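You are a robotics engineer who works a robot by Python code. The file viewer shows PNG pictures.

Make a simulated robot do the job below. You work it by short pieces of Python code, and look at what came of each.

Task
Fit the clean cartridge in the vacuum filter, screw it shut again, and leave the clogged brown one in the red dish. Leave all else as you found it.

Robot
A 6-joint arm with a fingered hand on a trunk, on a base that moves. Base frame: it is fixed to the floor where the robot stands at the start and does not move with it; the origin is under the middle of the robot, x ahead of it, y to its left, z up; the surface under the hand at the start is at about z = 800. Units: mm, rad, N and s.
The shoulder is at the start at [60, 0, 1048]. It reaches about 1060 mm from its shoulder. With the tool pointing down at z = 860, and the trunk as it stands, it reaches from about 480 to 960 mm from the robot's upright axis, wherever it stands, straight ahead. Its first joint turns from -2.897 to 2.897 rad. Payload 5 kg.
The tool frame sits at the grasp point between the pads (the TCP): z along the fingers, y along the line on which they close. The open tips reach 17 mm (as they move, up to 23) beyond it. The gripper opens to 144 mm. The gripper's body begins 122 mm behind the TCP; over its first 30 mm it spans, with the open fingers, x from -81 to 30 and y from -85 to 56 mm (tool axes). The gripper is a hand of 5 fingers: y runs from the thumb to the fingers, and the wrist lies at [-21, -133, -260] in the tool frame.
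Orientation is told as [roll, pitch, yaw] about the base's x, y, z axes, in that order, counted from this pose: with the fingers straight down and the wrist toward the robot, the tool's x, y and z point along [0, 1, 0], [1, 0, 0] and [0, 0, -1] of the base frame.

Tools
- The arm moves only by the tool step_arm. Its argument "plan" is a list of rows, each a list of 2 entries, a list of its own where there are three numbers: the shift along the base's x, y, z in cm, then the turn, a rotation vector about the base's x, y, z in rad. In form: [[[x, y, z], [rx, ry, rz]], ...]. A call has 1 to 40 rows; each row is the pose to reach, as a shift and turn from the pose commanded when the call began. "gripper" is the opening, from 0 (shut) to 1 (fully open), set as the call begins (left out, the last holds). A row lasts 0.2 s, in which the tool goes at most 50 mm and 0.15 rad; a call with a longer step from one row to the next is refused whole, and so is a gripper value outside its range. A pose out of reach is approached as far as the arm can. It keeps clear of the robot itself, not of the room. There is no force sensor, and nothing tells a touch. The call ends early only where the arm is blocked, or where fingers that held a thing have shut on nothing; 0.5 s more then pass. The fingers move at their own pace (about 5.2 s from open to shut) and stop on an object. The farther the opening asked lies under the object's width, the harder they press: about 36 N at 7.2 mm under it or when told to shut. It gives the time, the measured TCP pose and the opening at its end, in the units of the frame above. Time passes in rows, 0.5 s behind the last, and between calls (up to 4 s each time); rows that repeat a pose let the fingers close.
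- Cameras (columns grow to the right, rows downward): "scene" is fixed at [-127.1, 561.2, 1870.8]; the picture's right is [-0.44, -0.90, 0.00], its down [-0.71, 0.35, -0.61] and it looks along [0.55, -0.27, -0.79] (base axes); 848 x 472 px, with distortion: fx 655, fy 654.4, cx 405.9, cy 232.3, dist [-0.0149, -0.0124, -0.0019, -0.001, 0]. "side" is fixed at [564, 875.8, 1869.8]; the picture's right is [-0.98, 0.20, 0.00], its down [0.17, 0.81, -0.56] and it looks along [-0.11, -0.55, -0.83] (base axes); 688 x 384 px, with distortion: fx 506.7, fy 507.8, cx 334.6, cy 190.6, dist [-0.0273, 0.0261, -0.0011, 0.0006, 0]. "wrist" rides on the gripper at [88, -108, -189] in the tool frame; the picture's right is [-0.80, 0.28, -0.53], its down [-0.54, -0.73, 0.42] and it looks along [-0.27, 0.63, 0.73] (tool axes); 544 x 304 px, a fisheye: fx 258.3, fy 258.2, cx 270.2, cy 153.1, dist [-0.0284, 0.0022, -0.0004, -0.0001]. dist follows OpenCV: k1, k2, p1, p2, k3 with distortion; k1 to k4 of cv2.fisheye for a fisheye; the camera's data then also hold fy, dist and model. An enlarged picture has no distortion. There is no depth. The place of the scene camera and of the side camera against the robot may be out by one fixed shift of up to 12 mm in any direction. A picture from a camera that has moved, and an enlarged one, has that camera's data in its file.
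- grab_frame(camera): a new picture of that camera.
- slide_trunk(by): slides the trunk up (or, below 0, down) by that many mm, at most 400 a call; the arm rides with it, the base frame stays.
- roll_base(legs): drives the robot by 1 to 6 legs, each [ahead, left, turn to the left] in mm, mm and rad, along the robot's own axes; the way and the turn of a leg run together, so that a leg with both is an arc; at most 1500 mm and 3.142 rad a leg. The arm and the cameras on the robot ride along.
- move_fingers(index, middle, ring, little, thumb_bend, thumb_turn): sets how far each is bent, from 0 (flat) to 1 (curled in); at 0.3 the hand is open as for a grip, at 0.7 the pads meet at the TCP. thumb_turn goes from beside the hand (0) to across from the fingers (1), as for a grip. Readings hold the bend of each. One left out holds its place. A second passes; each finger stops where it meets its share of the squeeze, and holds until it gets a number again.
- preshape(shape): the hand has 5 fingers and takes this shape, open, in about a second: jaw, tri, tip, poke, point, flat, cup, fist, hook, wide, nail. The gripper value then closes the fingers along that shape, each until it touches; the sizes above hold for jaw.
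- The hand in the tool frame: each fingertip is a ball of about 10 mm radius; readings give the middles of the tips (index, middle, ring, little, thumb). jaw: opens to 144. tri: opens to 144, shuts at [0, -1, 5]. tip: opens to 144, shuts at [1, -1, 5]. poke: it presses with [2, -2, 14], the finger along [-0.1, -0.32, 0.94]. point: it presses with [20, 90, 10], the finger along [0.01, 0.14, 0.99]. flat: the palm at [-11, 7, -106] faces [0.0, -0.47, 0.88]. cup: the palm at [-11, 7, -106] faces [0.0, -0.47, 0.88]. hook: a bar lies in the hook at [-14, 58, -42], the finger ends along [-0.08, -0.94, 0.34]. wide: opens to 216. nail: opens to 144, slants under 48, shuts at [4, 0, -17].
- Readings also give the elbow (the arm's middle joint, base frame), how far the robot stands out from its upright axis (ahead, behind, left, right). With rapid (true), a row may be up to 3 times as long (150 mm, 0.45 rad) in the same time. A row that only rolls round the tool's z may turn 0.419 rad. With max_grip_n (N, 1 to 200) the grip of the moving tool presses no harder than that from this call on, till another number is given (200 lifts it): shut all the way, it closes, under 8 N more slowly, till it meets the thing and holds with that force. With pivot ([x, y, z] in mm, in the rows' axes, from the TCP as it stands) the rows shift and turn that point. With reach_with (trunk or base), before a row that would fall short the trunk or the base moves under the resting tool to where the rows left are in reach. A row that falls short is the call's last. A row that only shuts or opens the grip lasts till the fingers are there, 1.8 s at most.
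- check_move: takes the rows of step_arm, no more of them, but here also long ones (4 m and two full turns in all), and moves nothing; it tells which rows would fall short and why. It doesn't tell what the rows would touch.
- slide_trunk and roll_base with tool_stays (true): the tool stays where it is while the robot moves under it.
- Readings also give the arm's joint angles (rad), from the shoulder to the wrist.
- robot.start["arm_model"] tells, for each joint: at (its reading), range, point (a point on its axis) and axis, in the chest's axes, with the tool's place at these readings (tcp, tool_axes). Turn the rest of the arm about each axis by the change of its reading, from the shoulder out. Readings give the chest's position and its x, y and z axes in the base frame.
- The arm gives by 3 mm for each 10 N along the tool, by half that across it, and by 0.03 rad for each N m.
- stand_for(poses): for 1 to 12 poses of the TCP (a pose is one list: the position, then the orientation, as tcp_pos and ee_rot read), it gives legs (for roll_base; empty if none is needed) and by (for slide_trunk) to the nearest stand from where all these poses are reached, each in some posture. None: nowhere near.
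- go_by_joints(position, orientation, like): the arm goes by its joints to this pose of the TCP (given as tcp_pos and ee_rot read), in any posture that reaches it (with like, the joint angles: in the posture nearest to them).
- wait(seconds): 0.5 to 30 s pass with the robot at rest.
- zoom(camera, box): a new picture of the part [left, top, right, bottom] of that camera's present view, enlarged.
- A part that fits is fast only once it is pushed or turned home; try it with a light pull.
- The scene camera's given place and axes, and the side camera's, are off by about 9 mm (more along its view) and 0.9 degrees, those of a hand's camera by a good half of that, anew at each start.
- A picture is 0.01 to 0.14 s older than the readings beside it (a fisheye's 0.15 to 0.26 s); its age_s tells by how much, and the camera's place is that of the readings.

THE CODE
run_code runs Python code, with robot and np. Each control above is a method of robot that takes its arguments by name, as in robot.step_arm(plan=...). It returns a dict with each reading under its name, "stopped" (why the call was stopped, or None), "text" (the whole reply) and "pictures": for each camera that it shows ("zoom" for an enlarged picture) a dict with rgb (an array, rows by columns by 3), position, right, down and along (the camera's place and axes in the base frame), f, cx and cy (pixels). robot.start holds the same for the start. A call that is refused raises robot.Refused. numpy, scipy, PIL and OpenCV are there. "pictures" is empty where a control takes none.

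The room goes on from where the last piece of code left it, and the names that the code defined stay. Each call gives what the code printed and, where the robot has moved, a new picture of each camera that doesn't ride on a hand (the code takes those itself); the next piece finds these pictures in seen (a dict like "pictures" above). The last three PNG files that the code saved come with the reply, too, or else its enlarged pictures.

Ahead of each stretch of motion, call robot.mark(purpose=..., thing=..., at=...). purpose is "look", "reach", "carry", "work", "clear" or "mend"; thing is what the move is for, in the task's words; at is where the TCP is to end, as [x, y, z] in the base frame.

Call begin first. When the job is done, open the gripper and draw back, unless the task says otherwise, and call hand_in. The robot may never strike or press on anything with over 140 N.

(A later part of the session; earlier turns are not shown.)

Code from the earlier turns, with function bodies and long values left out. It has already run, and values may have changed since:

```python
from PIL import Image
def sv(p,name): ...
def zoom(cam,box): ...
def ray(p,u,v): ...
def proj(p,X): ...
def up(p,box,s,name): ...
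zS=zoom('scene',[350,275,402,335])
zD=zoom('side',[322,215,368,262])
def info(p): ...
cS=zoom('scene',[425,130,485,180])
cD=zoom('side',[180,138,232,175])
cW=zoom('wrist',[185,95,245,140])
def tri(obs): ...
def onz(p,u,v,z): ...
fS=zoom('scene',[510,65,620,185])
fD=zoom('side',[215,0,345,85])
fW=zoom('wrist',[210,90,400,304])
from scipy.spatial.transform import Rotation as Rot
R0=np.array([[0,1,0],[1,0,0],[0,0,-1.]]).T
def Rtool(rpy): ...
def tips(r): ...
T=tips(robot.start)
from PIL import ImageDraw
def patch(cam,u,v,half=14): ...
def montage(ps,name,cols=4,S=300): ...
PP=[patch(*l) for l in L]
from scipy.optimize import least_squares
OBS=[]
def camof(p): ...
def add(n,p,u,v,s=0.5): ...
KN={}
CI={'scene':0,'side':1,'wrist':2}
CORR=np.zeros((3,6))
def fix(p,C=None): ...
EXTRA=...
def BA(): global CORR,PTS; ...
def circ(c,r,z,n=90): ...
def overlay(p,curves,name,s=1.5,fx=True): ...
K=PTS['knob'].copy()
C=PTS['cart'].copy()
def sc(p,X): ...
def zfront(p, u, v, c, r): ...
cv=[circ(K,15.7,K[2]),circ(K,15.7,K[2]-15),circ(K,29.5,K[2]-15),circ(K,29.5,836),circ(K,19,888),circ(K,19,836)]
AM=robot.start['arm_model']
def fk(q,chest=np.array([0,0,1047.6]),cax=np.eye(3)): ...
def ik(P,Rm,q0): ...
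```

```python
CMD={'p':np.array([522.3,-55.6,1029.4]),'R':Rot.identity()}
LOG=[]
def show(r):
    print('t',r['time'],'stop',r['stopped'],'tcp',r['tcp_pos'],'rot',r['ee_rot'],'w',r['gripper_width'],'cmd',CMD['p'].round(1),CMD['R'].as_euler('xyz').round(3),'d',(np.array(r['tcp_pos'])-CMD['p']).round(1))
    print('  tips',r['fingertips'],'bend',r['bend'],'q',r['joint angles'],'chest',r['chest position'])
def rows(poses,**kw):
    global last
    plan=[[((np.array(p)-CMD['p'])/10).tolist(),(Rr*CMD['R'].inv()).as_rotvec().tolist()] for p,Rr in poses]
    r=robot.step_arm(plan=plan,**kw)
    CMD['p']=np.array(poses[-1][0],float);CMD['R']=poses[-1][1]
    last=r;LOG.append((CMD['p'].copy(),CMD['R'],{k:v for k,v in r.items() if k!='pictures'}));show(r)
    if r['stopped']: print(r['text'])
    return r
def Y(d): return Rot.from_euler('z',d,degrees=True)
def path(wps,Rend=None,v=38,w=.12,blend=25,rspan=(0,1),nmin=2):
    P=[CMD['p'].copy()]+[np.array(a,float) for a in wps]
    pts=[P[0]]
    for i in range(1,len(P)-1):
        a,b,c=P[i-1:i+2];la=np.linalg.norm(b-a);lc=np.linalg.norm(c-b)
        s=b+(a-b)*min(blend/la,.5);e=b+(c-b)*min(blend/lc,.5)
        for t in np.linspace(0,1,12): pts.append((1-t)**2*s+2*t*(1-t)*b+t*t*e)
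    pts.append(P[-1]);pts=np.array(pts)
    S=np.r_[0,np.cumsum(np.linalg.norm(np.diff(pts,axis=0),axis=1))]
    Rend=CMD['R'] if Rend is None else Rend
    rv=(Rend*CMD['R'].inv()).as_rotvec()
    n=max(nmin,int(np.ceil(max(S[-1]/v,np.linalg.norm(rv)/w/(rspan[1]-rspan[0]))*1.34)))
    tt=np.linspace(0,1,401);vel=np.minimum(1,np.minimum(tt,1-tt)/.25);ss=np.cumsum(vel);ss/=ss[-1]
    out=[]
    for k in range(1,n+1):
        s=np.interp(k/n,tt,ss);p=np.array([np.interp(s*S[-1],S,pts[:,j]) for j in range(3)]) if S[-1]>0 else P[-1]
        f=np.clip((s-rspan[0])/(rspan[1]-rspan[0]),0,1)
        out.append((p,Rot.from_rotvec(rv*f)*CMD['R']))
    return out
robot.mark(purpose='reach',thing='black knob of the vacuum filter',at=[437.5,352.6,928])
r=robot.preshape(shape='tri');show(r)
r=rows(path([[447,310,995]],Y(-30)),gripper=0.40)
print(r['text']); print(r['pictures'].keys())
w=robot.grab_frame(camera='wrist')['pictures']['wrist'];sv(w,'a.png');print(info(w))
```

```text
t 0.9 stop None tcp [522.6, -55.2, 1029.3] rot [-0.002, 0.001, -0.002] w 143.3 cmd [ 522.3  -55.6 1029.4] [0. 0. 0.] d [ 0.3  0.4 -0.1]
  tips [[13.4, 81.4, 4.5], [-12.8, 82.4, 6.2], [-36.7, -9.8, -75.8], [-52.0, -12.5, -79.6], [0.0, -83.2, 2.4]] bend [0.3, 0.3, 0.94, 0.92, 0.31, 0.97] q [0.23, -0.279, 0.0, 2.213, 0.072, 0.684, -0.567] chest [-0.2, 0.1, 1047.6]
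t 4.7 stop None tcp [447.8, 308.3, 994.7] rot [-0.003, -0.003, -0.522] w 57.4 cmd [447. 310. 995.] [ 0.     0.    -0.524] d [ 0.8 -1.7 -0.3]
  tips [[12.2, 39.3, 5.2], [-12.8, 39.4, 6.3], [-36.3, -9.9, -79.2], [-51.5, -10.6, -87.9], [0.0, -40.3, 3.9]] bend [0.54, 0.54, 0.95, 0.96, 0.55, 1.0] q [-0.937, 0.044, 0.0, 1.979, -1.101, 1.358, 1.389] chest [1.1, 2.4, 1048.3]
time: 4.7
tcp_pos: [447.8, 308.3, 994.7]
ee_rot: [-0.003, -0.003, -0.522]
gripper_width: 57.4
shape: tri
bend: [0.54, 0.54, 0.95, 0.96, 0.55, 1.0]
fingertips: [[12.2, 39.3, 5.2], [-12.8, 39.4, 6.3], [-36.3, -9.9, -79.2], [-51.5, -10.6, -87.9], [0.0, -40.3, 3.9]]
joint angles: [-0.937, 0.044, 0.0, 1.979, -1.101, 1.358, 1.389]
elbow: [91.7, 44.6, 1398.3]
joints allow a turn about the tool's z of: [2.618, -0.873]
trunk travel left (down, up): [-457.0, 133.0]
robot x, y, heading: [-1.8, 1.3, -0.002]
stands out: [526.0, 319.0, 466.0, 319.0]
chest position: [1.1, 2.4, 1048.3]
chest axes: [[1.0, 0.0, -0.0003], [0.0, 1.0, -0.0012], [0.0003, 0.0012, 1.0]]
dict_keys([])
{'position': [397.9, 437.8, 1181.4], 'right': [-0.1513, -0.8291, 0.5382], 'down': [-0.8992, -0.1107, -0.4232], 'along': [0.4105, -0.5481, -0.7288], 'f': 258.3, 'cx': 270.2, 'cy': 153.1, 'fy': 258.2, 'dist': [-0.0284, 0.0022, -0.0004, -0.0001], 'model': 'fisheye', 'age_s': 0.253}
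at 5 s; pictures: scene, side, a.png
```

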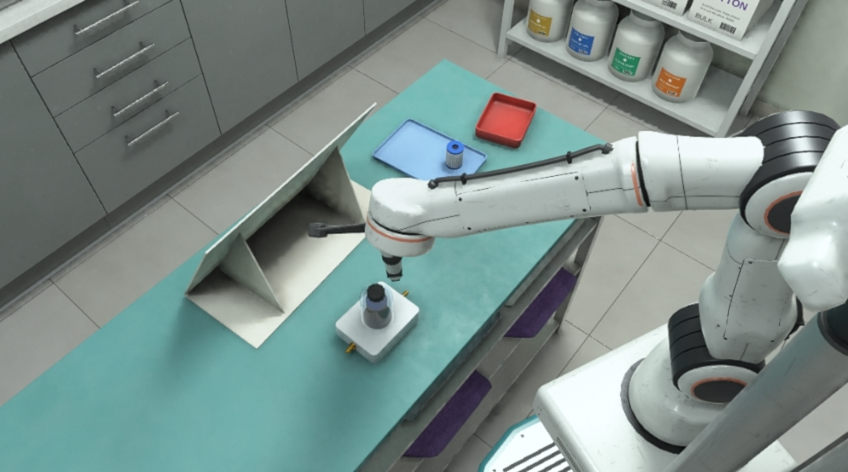

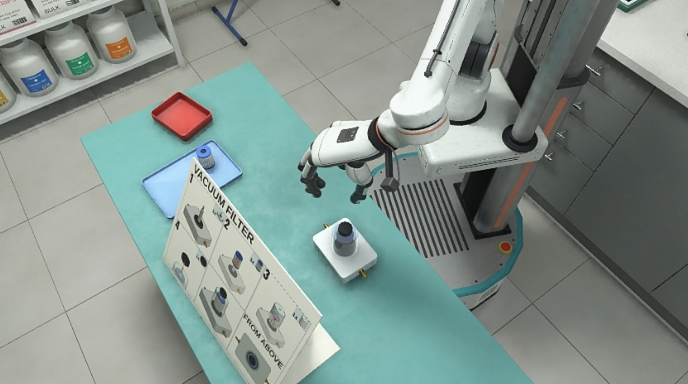

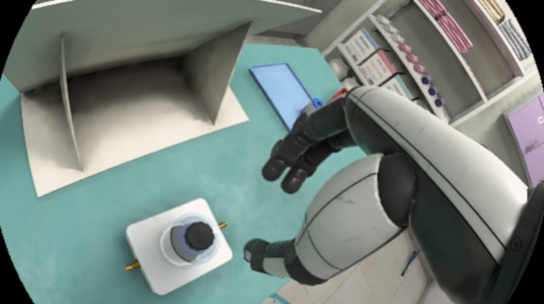

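```python
g=robot.grab_frame(camera='wrist'); print(g['text'], g.keys()); print(info(g['pictures']['wrist']))
print(Rtool(last['ee_rot']).T@(g['pictures']['wrist']['position']-np.array(last['tcp_pos'])))
w1=zoom('wrist',[160,200,240,280]); sv(w1,'a.png')
f1=zoom('side',[295,155,375,215]); sv(f1,'b.png')
L=[('wrist',248,120),('wrist',38,196),('wrist',272,171),('wrist',291,183),('wrist',255,251),('scene',394,272),('wrist',128,268),('side',250,63)]
P1=[patch(*l) for l in L]; montage(P1,'c.png')
T1=tips(last);print(proj(fix(f1),T1).round(1)); print(proj(fix(w1),[K,PTS['barb']]))
```

```text
taken dict_keys(['stopped', 'text', 'taken', 'pictures'])
{'position': [397.9, 437.8, 1181.4], 'right': [-0.1513, -0.8291, 0.5382], 'down': [-0.8992, -0.1107, -0.4232], 'along': [0.4105, -0.5481, -0.7288], 'f': 258.3, 'cx': 270.2, 'cy': 153.1, 'fy': 258.2, 'dist': [-0.0284, 0.0022, -0.0004, -0.0001], 'model': 'fisheye', 'age_s': 0.253}
[  86.81132931 -107.26453166 -187.28391109]
[[227.7 244.8]
 [253.2 186.7]
 [423.3  13.5]
 [441.2 -40. ]
 [472.2 279. ]]
[[300.46614463 234.66967385]
 [451.63973981 149.35208449]]
at 5 s; pictures: a.png, b.png, c.png
```

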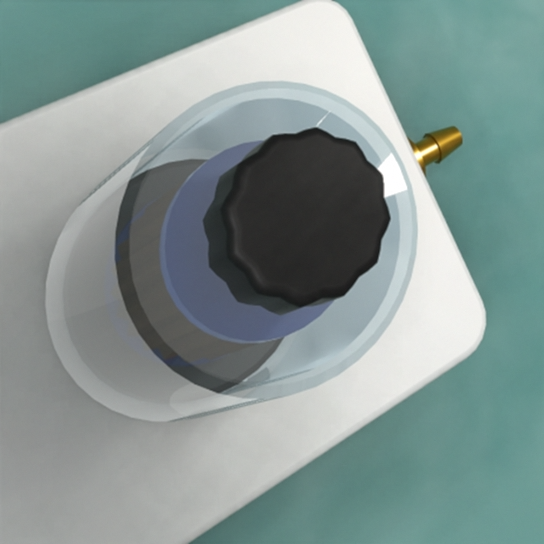

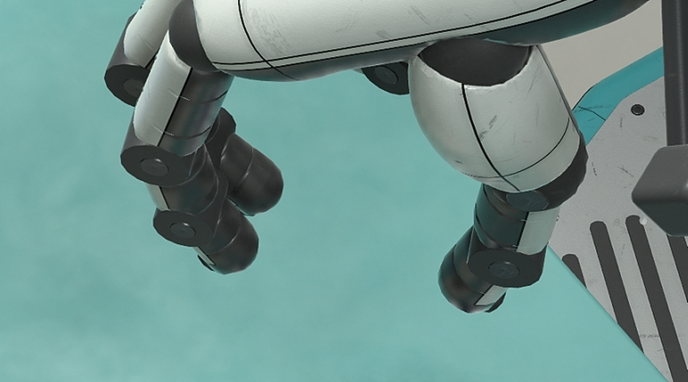

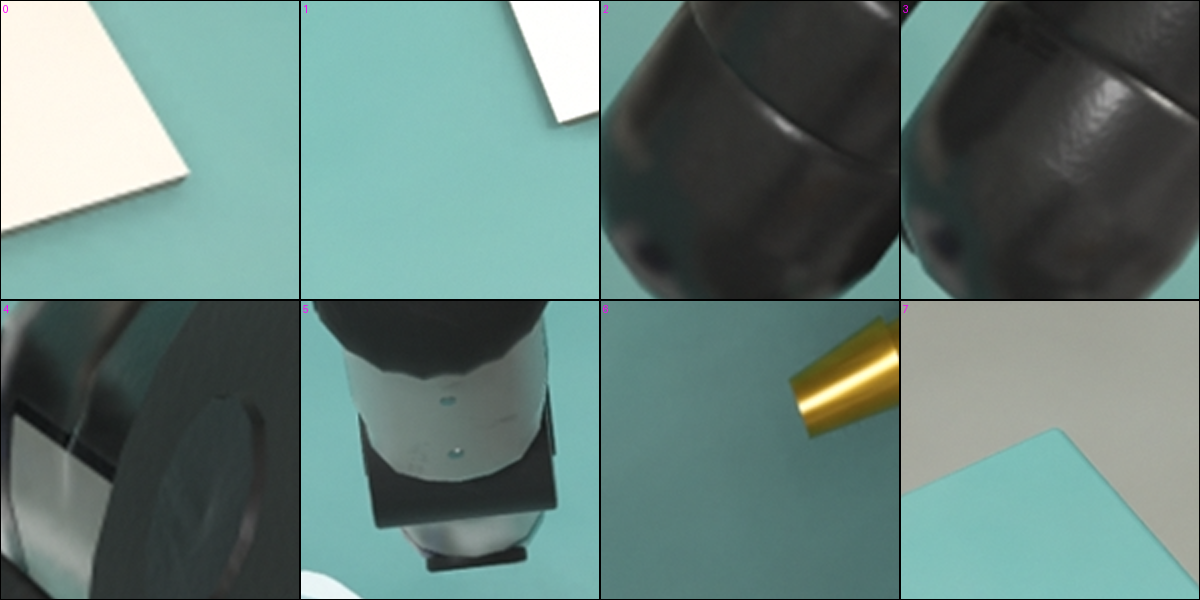

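```python
wf1=zoom('wrist',[215,150,345,280])
def ball(p,X,r=10,n=40):
    q=fix(p);d=np.array(X)-q['position'];d/=np.linalg.norm(d);a=np.cross(d,[0.3,0.1,1]);a/=np.linalg.norm(a);b=np.cross(d,a);t=np.linspace(0,2*np.pi,n)[:,None]
    return np.array(X)+r*(np.cos(t)*a+np.sin(t)*b)
overlay(wf1,[ball(wf1,T1[i]) for i in (0,1,4)],'a.png',2)
print(proj(fix(wf1),T1).round(1)*2)
overlay(f1,[ball(f1,T1[i]) for i in (0,1,4)],'b.png',2)
overlay(P1[5],[ball(P1[5],T1[i]) for i in (0,1,4)],'c.png',2);print(proj(fix(P1[5]),T1).round(1)*2)
print(fk(last['joint angles'],np.array(last['chest position']),np.array(last['chest axes']))[0])
```

```text
[[ 457.8  187.2]
 [ 600.2  286.6]
 [1232.4  553.4]
 [1432.8  620.2]
 [ 340.   821.6]]
[[ 227.2 -567.8]
 [ 581.8 -542.8]
 [ 886.8 -716. ]
 [1126.  -779.8]
 [ 314.4  371.2]]
[448.30258109 308.66596475 995.983163  ]
at 5 s; pictures: a.png, b.png, c.png
```

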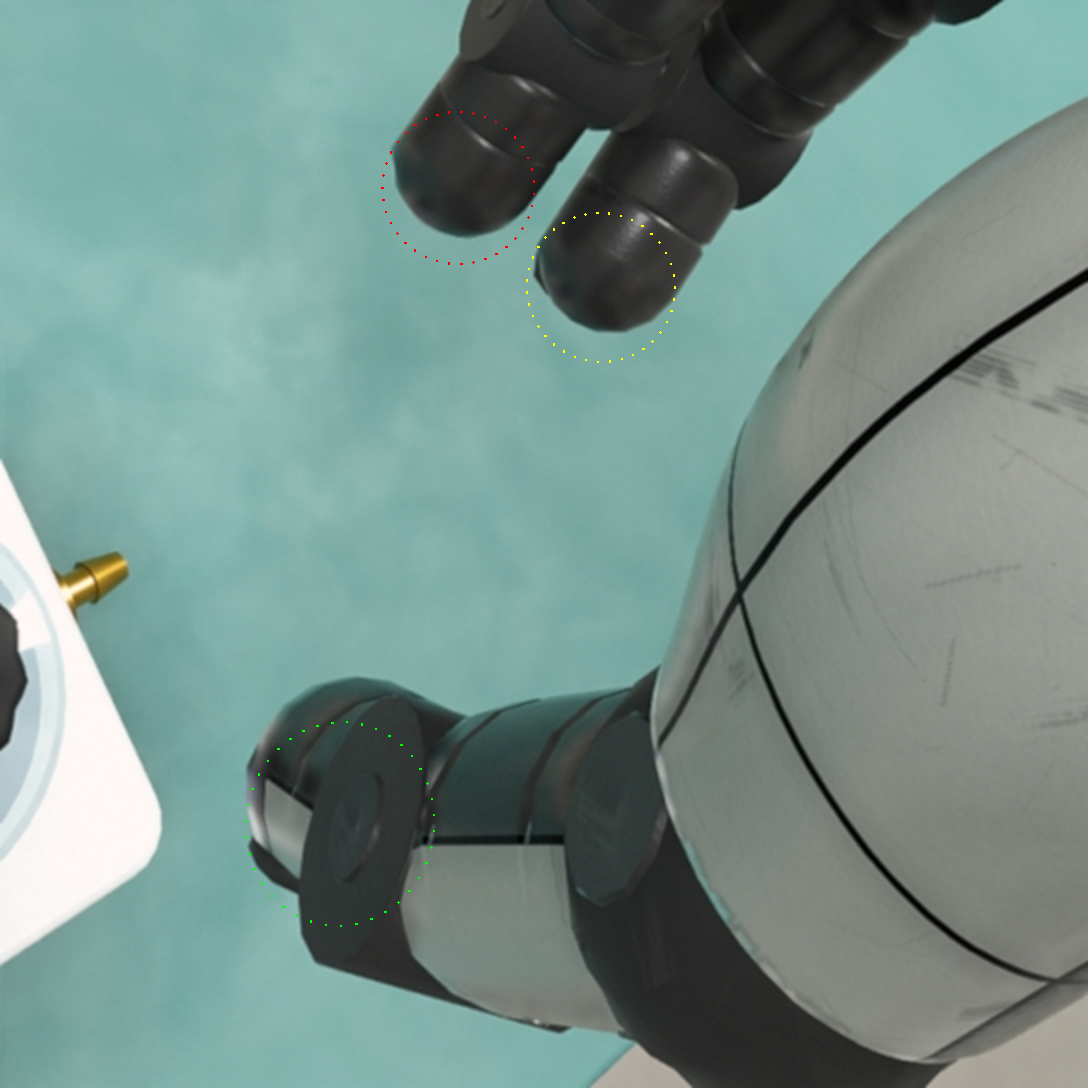

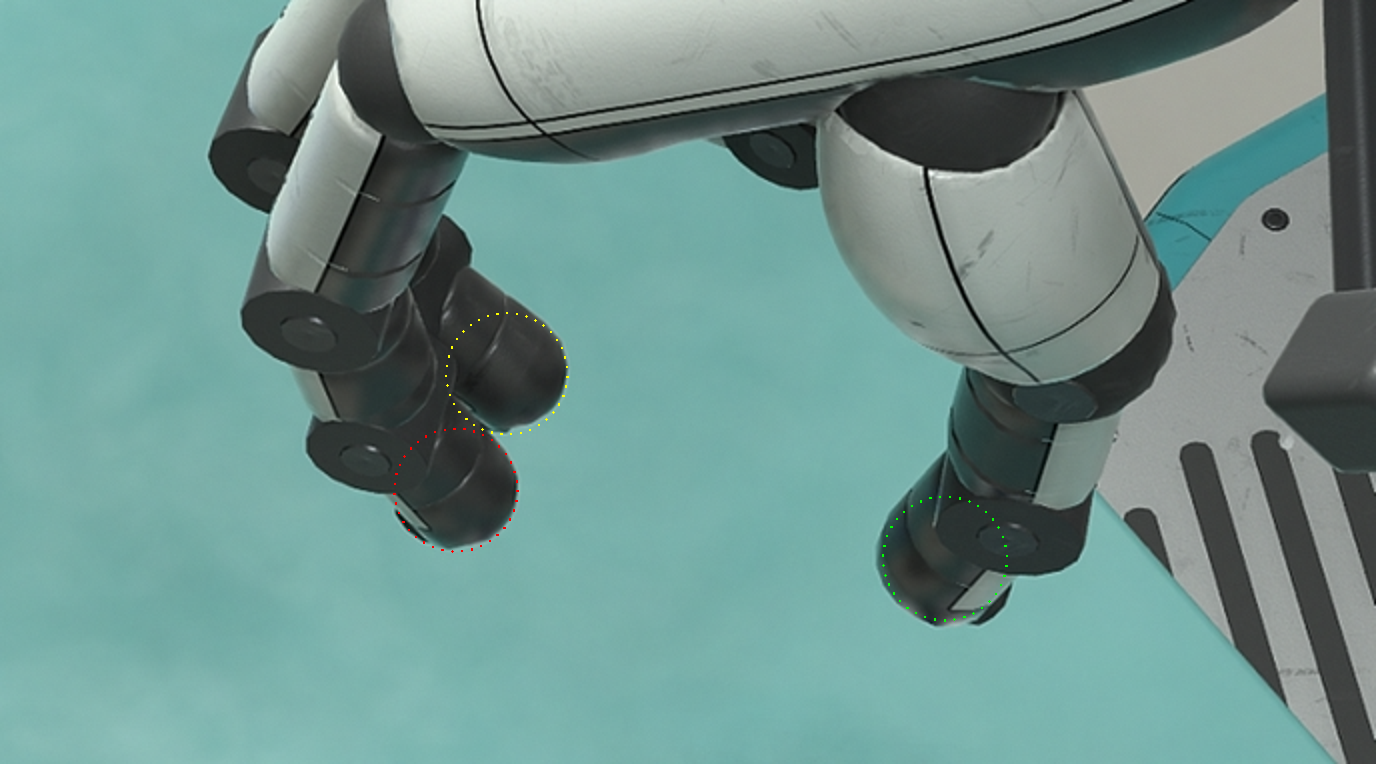

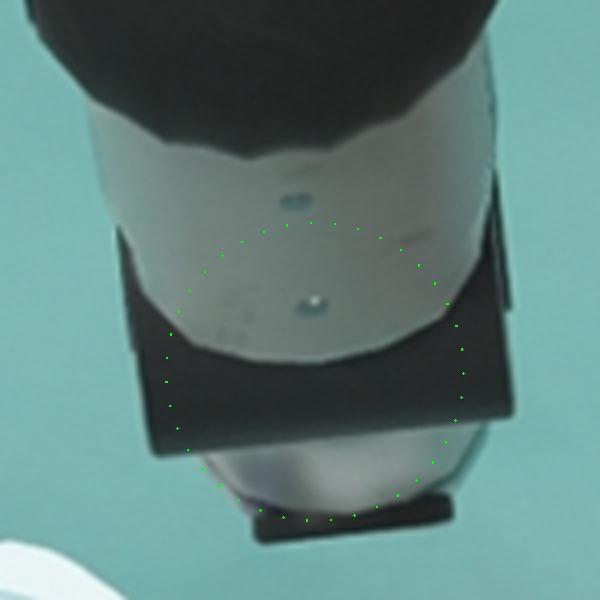

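```python
def axes(p): return np.array([p['right'],p['down'],p['along']],float).T
Ms=[Rtool(robot.start['ee_rot']).T@axes(cW),Rtool(last['ee_rot']).T@axes(w1)]
MR=Rot.from_matrix(Ms).mean().as_matrix();MP=np.array([88,-108,-189.]);print(MR.T.round(3),Rot.from_matrix(Ms[0]@Ms[1].T).as_rotvec())
def wp(p,r=None):
    r=last if r is None else r
    Rt=Rtool(r['ee_rot']);q=dict(p);q['position']=np.array(r['tcp_pos'])+Rt@MP
    q['right'],q['down'],q['along']=(Rt@MR).T;return q
OBS[:]=[(n,c,wp(p,robot.start) if c=='wrist' else p,u,v,s) for n,c,p,u,v,s in OBS]
_zoom=zoom
def zoom(cam,box):
    p=robot.zoom(camera=cam,box=[int(round(b)) for b in box])['pictures']['zoom']
    return wp(p) if cam=='wrist' else p
w1=wp(w1);wf1=wp(wf1)
add('knob',w1,307,216,.5);add('barb',w1,458,136,.8)
add('bb1',wp(P1[0]),189,173,1);add('bb2',wp(P1[1]),259,122,1);add('tn',P1[7],157,129,1.5)
for i,n in [(0,'i1'),(1,'m1'),(4,'t1')]: KN[n]=(T1[i],.7)
add('i1',wf1,233,82,.5);add('m1',wf1,304.5,130,.5);add('t1',wf1,174,390,.7)
add('i1',f1,229,244,.5);add('m1',f1,254,186,.5);add('t1',f1,470,281,.5);add('t1',P1[5],167,181,1)
BA()
```

```text
[[-0.796  0.284 -0.535]
 [-0.543 -0.726  0.423]
 [-0.268  0.627  0.732]] [ 0.00034261  0.00026231 -0.00030823]
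[[-10.145    2.4082  -0.1443  -0.0057   0.0008   0.0057]
 [ -4.0894   4.6238   1.758   -0.0016   0.0005  -0.0038]
 [ -1.8454  -0.4596   2.9917   0.0061  -0.0034  -0.0022]]
barb [470.6 276.1 822.2] [0.8 1.1 1.5] 
bb1 [684.6 197.3 803.9] [1.  1.1 1.4] 
bb2 [492.3 569.5 803.9] [0.9 1.2 1.4] 
bt1b [ 720.2  214.8 1064.8] [1.  0.9 1.4] 
bt1f [ 722.2  216.2 1066.7] [1.  0.9 1.3] 
bt2b [ 528.   587.3 1065.3] [1.1 0.9 1.5] 
bt2f [ 530.1  588.4 1066.7] [1.1 0.9 1.3] 
cart [735.3  29.1 857.1] [1.  1.1 1.5] 
i0 [ 603.6  -46.2 1024.4] [0.8 0.8 0.9] [-0.8 -0.3  0.4]
i1 [487.7 299.1 989.7] [0.5 0.5 0.6] [-0.3 -0.2  0.1]
knob [437.5 353.  923.7] [0.6 0.9 1.3] 
m0 [ 604.2  -71.2 1022.6] [0.9 0.9 1. ] [-0.1 -0.4  0.2]
m1 [475.5 277.4 988.9] [0.4 0.5 0.6] [-0.1 -0.1  0.3]
r0 [ 605.5  -94.  1028.8] [0.9 0.9 1. ] [-0.8 -0.3 -0.4]
t0 [ 439.5  -54.7 1026.4] [0.7 0.9 1. ] [-0.1  0.4 -0.4]
t1 [413.5 328.3 990.4] [0.5 0.5 0.6] [ 0.7 -0.1 -0.2]
tf [1075.2 -131.3  799.7] [2.3 2.  1.7] 
tn [ 583.9 -345.   799.7] [1.8 2.7 1.8] 
res []
at 5 s; pictures: none, as the robot has not moved
```

```python
K=PTS['knob'].copy();C=PTS['cart'].copy()
w2=zoom('wrist',[168,208,224,264])
cv=[circ(K,15.3,K[2]-1),circ(K,15.3,K[2]-14),circ(K,26,K[2]-14),circ(K,29,K[2]-17),circ(K,19,896),circ(K,29,838)]
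overlay(w2,cv,'a.png',2);overlay(zS,cv,'b.png',1.6);overlay(zD,cv,'c.png',2)
```

```text
at 5 s; pictures: a.png, b.png, c.png
```

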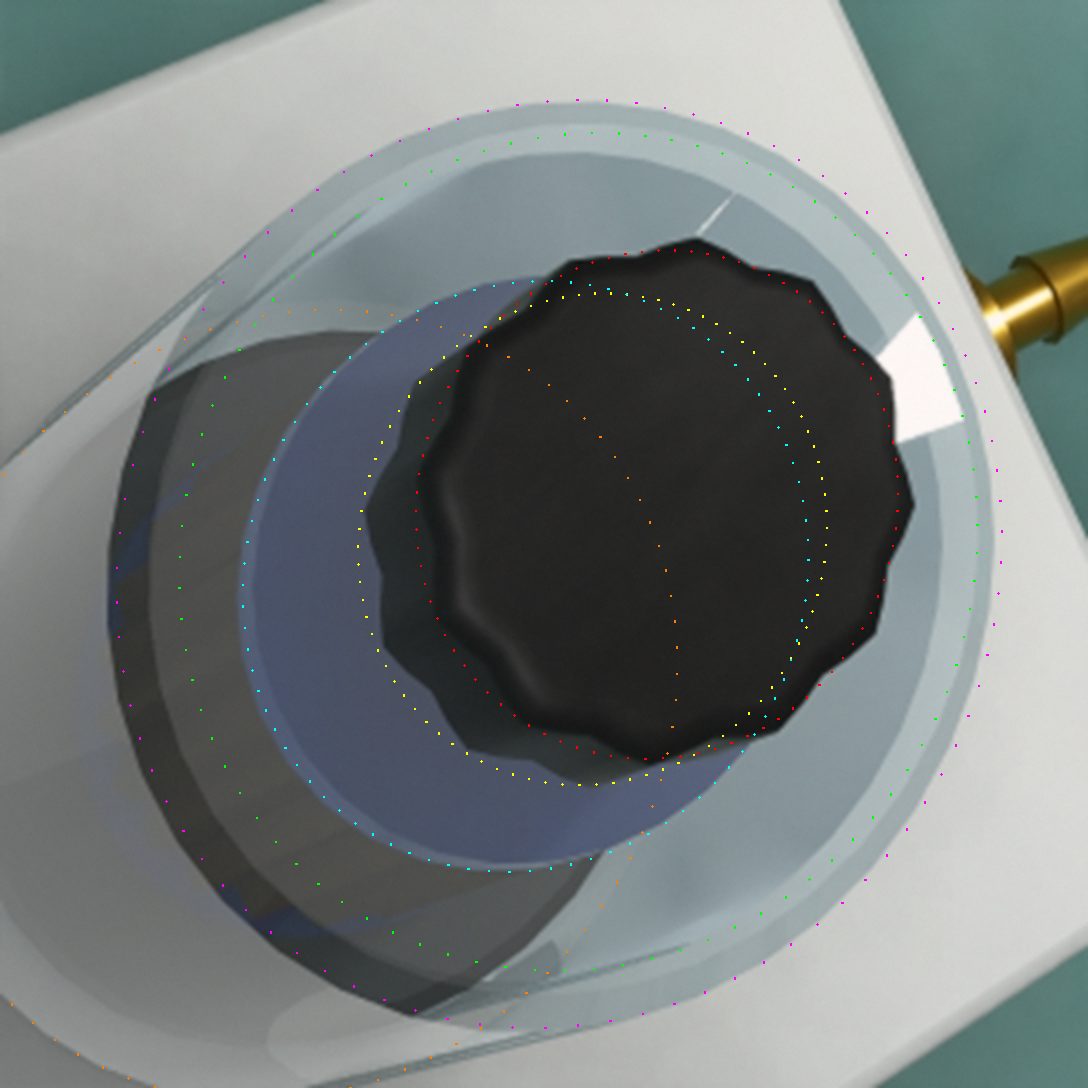

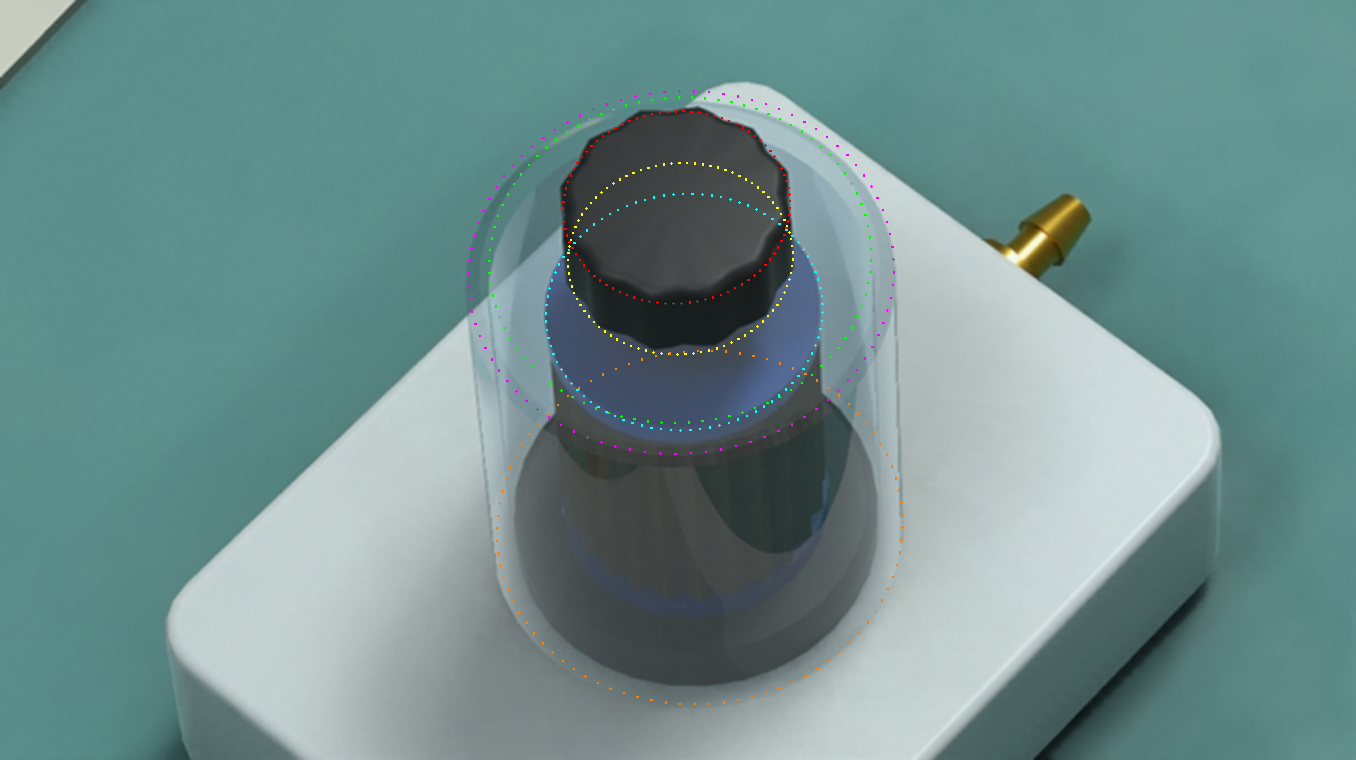

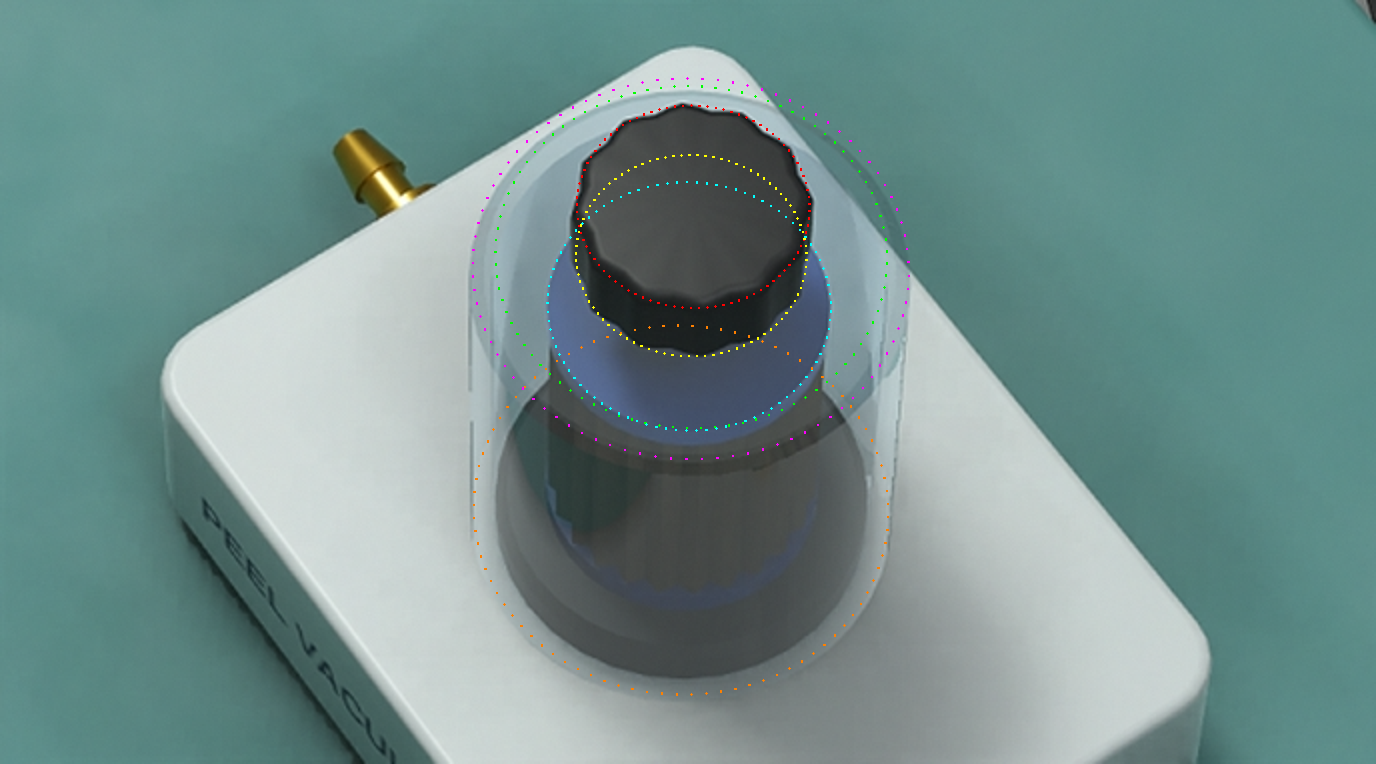

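```python
OFF=np.array([-0.3,1.6,0])
def at(c,yaw,z,off=None):
    off=OFF if off is None else off
    p=np.array([c[0],c[1],z],float)-Y(yaw).as_matrix()@R0@np.array([off[0],off[1],0]);return p
g=at(K,-75,925)
robot.mark(purpose='reach',thing='black knob of the vacuum filter',at=g.tolist())
r=rows(path([g+[0,0,40],g],Y(-75),v=16,rspan=(0,.8)),gripper=0.32)
def look(c,half=45,cams=('wrist','scene','side'),curves=None,s=1.5):
    out={}
    for cam,nm in zip(cams,'abc'):
        if cam=='wrist':
            p=fix(wp(robot.start['pictures']['wrist']));X=axes(p).T@(np.array(c)-p['position']);d=np.linalg.norm(X)
            th=np.arccos(X[2]/d);thd=th*(1-.0284*th*th);uv=np.array([p['cx'],p['cy']])+p['f']*thd*X[:2]/np.linalg.norm(X[:2]);h=half*p['f']/d;W,H=544,304
        else:
            p=fix(robot.start['pictures'][cam]);uv=proj(p,c)[0];h=half/sc(robot.start['pictures'][cam],c);H,W=p['rgb'].shape[:2]
        z=zoom(cam,[max(0,uv[0]-h),max(0,uv[1]-h),min(W,uv[0]+h),min(H,uv[1]+h)]);out[cam]=z
        overlay(z,curves or [],nm+'.png',s)
    return out
V=look(K,curves=[circ(K,16,K[2]-1,40)])
```

```text
t 7.3 stop None tcp [437.8, 353.4, 925.3] rot [-0.002, 0.004, -1.312] w 47.2 cmd [437.4 354.6 925. ] [ 0.     0.    -1.309] d [ 0.4 -1.2  0.3]
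  tips [[11.5, 32.9, 5.0], [-12.6, 33.1, 5.6], [-35.4, -10.3, -77.7], [-50.2, -11.6, -88.1], [-0.4, -33.7, 3.9]] bend [0.57, 0.57, 0.95, 0.96, 0.56, 1.0] q [-0.974, 0.466, 0.0, 1.595, -1.063, 1.868, 1.817] chest [1.3, 2.9, 1048.3]
at 7 s; pictures: scene, side, a.png, b.png, c.png
```

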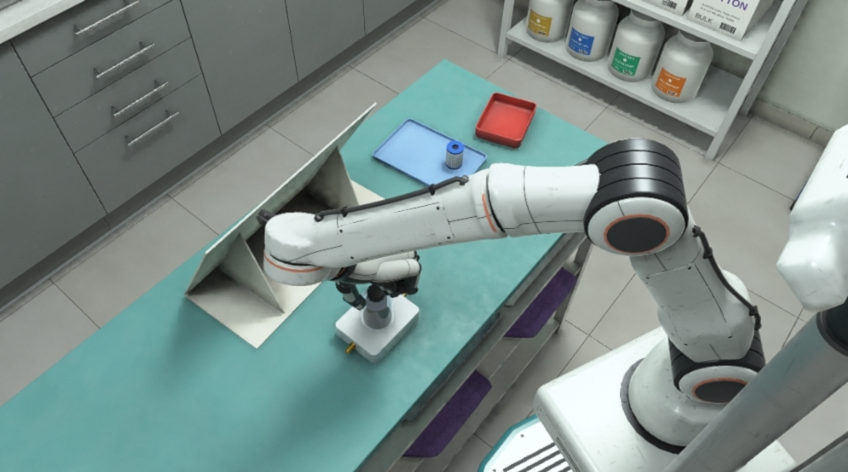

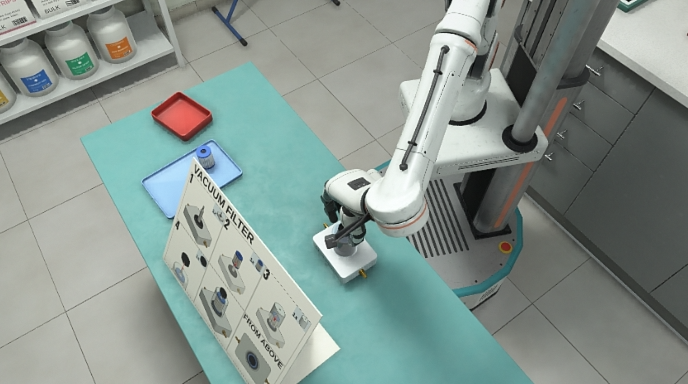

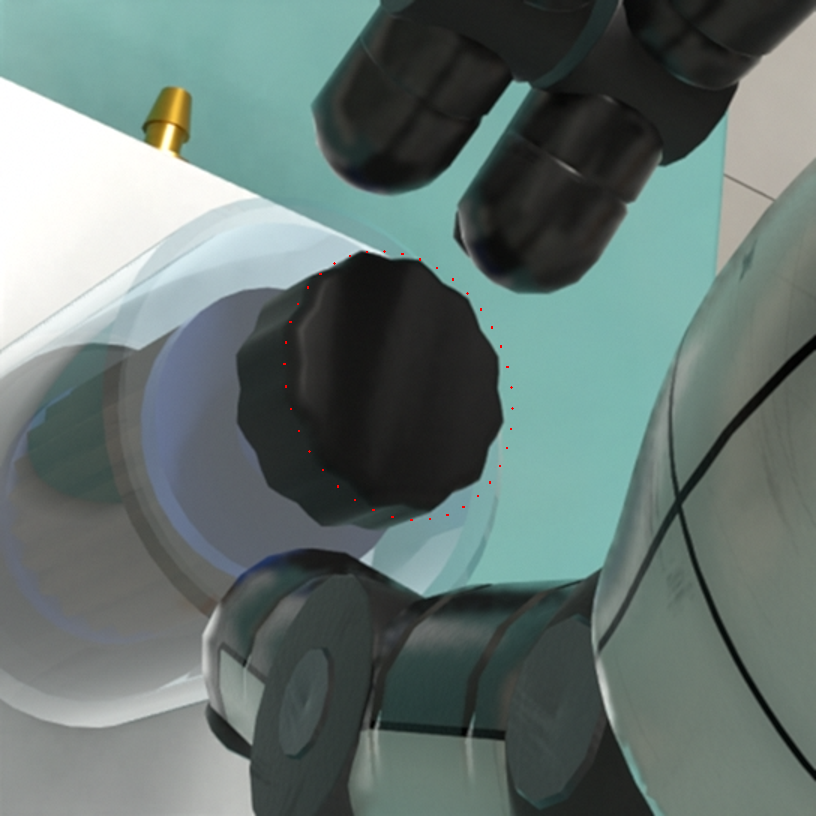

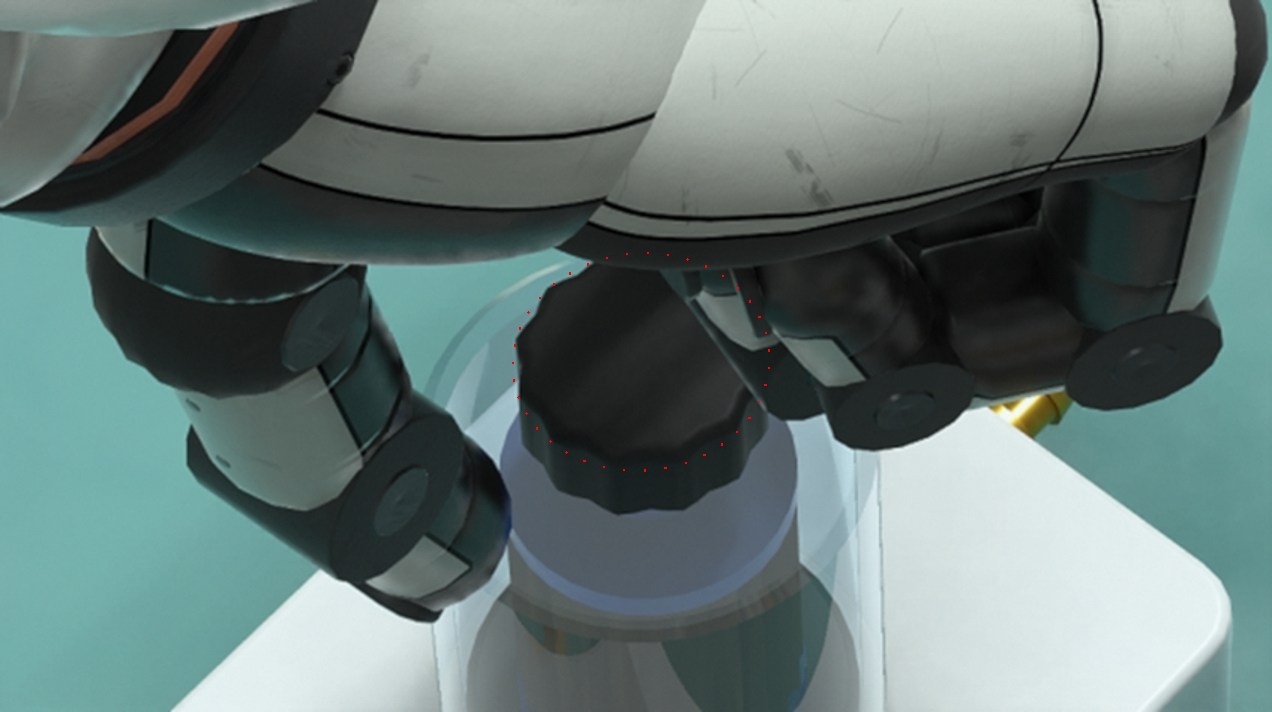

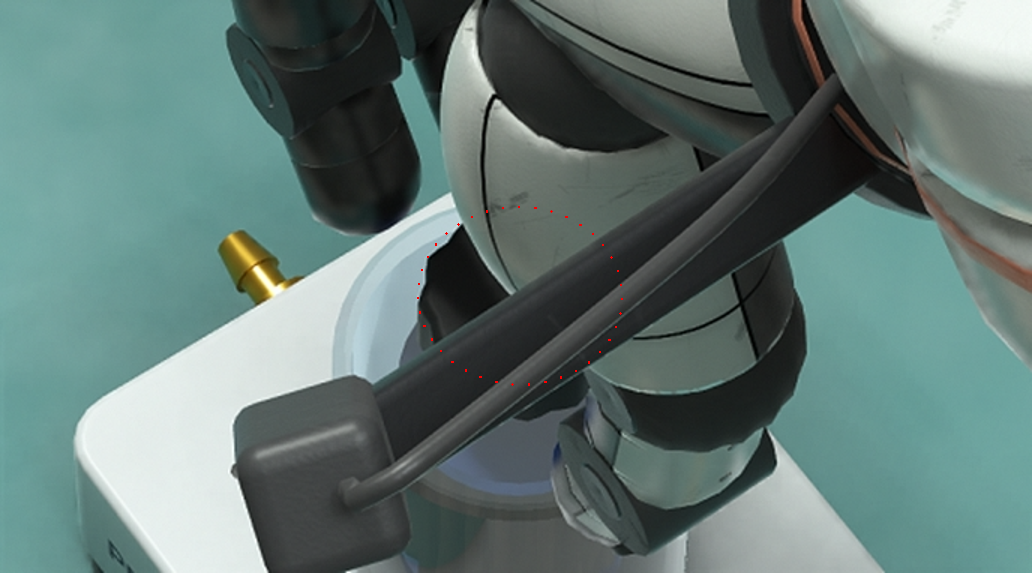

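```python
def grip(val,n=None):
    kw={'gripper':val}
    if n: kw['max_grip_n']=n
    return rows([(CMD['p'],CMD['R'])],**kw)
V0=V
robot.mark(purpose='work',thing='unscrew the black knob',at=at(K,135,925.5).tolist())
r=grip(0,30)
V=look(K,curves=[circ(K,16,K[2]-1,40)],cams=('wrist','scene'))
print(tips(r).round(1))
```

```text
t 9.0 stop None tcp [437.9, 353.3, 925.0] rot [-0.002, 0.002, -1.312] w 21.4 cmd [437.4 354.6 925. ] [ 0.     0.    -1.309] d [ 0.5 -1.3  0. ]
  tips [[12.6, 19.5, 5.2], [-13.1, 20.7, 6.4], [-35.6, -9.8, -84.4], [-50.3, -10.6, -94.1], [0.1, -23.5, 3.9]] bend [0.64, 0.65, 0.98, 0.99, 0.64, 1.0] q [-0.974, 0.468, 0.0, 1.595, -1.063, 1.868, 1.817] chest [1.4, 2.8, 1048.3]
[[ 455.1  337.7  919.7]
 [ 430.5  329.9  918.6]
 [ 401.2  353.5 1009.5]
 [ 386.8  350.5 1019.2]
 [ 432.   376.   921.1]]
at 9 s; pictures: scene, side, a.png, b.png
```

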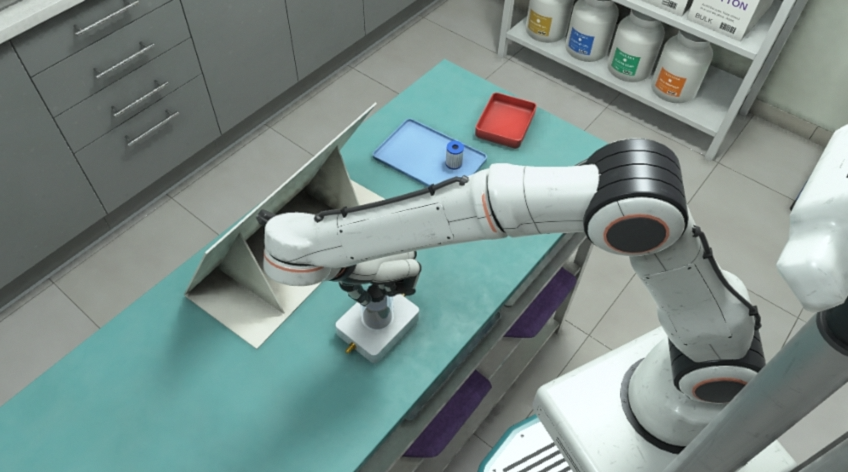

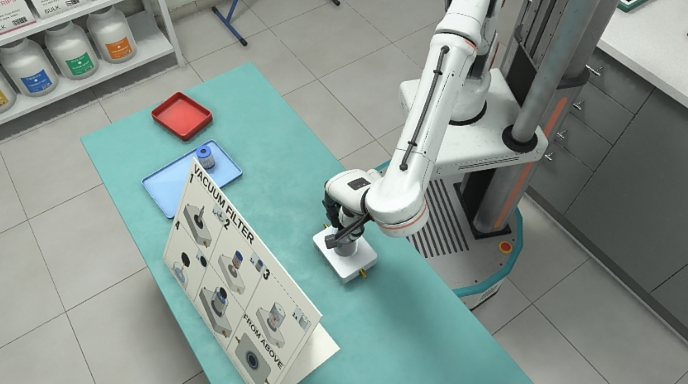

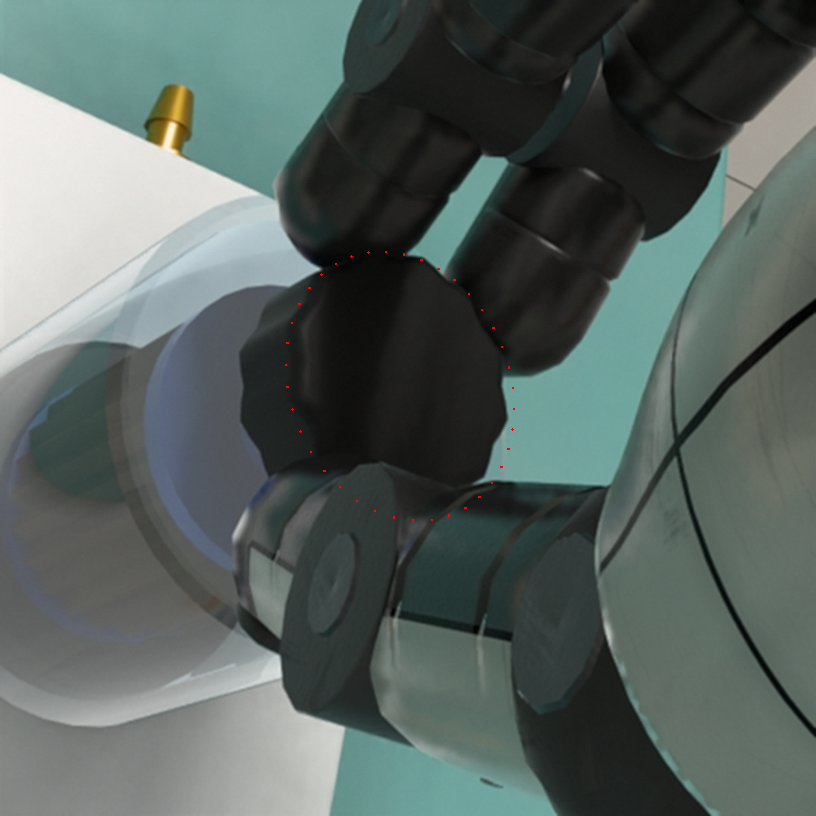

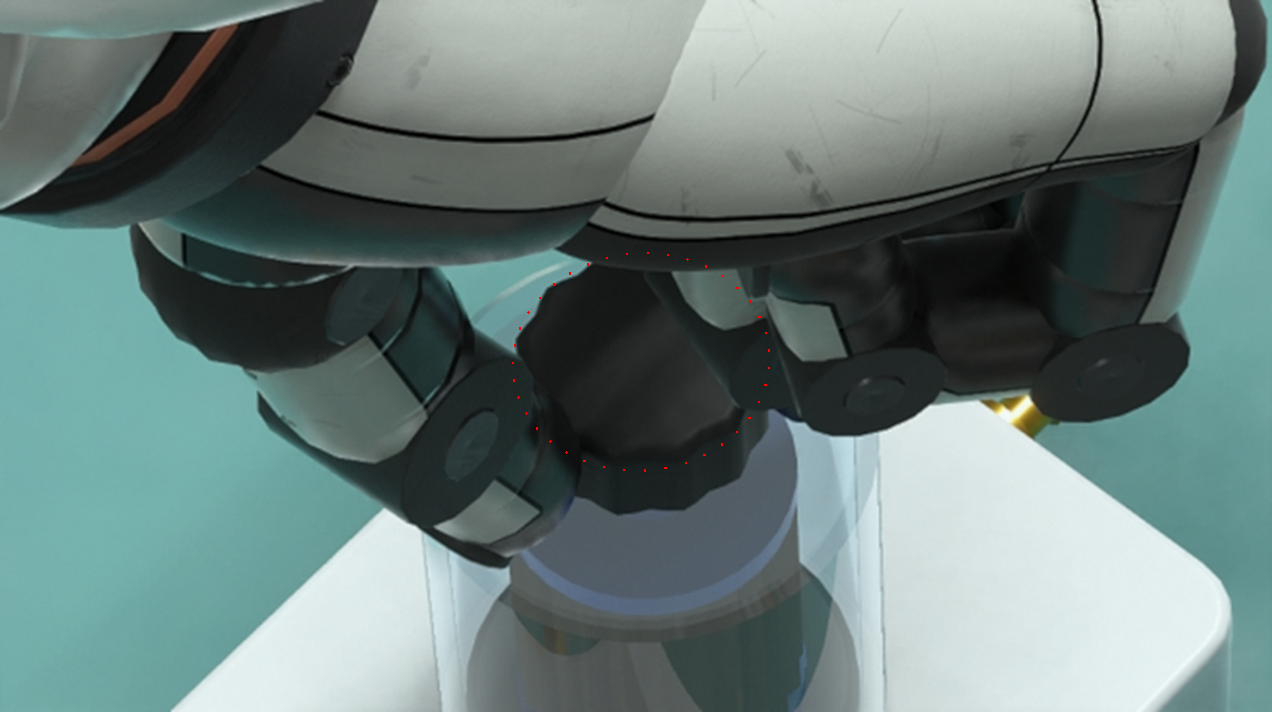

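```python
OFF=np.array([-0.5,0.2,0]);KC=np.array([437.0,354.3])
def turn(y0,y1,z0,z1,c=None,step=7.5):
    c=KC if c is None else c
    n=int(np.ceil(abs(y1-y0)/step))+2
    tt=np.linspace(0,1,401);vel=np.minimum(1,np.minimum(tt,1-tt)/(2/n));ss=np.cumsum(vel);ss/=ss[-1]
    out=[]
    for k in range(1,n+1):
        s=np.interp(k/n,tt,ss);y=y0+(y1-y0)*s;out.append((at(c,y,z0+(z1-z0)*s),Y(y)))
    return out
r=rows(turn(-75,-20,925,925.2,step=6))
V=look(K,curves=[circ(K,16,K[2]-1,40)],cams=('wrist','side'))
```

```text
t 11.9 stop None tcp [437.6, 353.0, 925.2] rot [-0.005, 0.001, -0.35] w 19.9 cmd [437.  354.8 925.2] [ 0.     0.    -0.349] d [ 0.6 -1.8  0. ]
  tips [[12.0, 20.4, 5.3], [-13.1, 20.7, 6.4], [-36.5, -5.6, -92.9], [-52.4, -7.6, -101.1], [0.1, -23.5, 3.9]] bend [0.65, 0.65, 1.0, 1.0, 0.63, 1.0] q [-0.998, 0.155, 0.0, 2.03, -1.103, 1.134, 1.51] chest [1.1, 2.5, 1048.3]
at 12 s; pictures: scene, side, a.png, b.png
```

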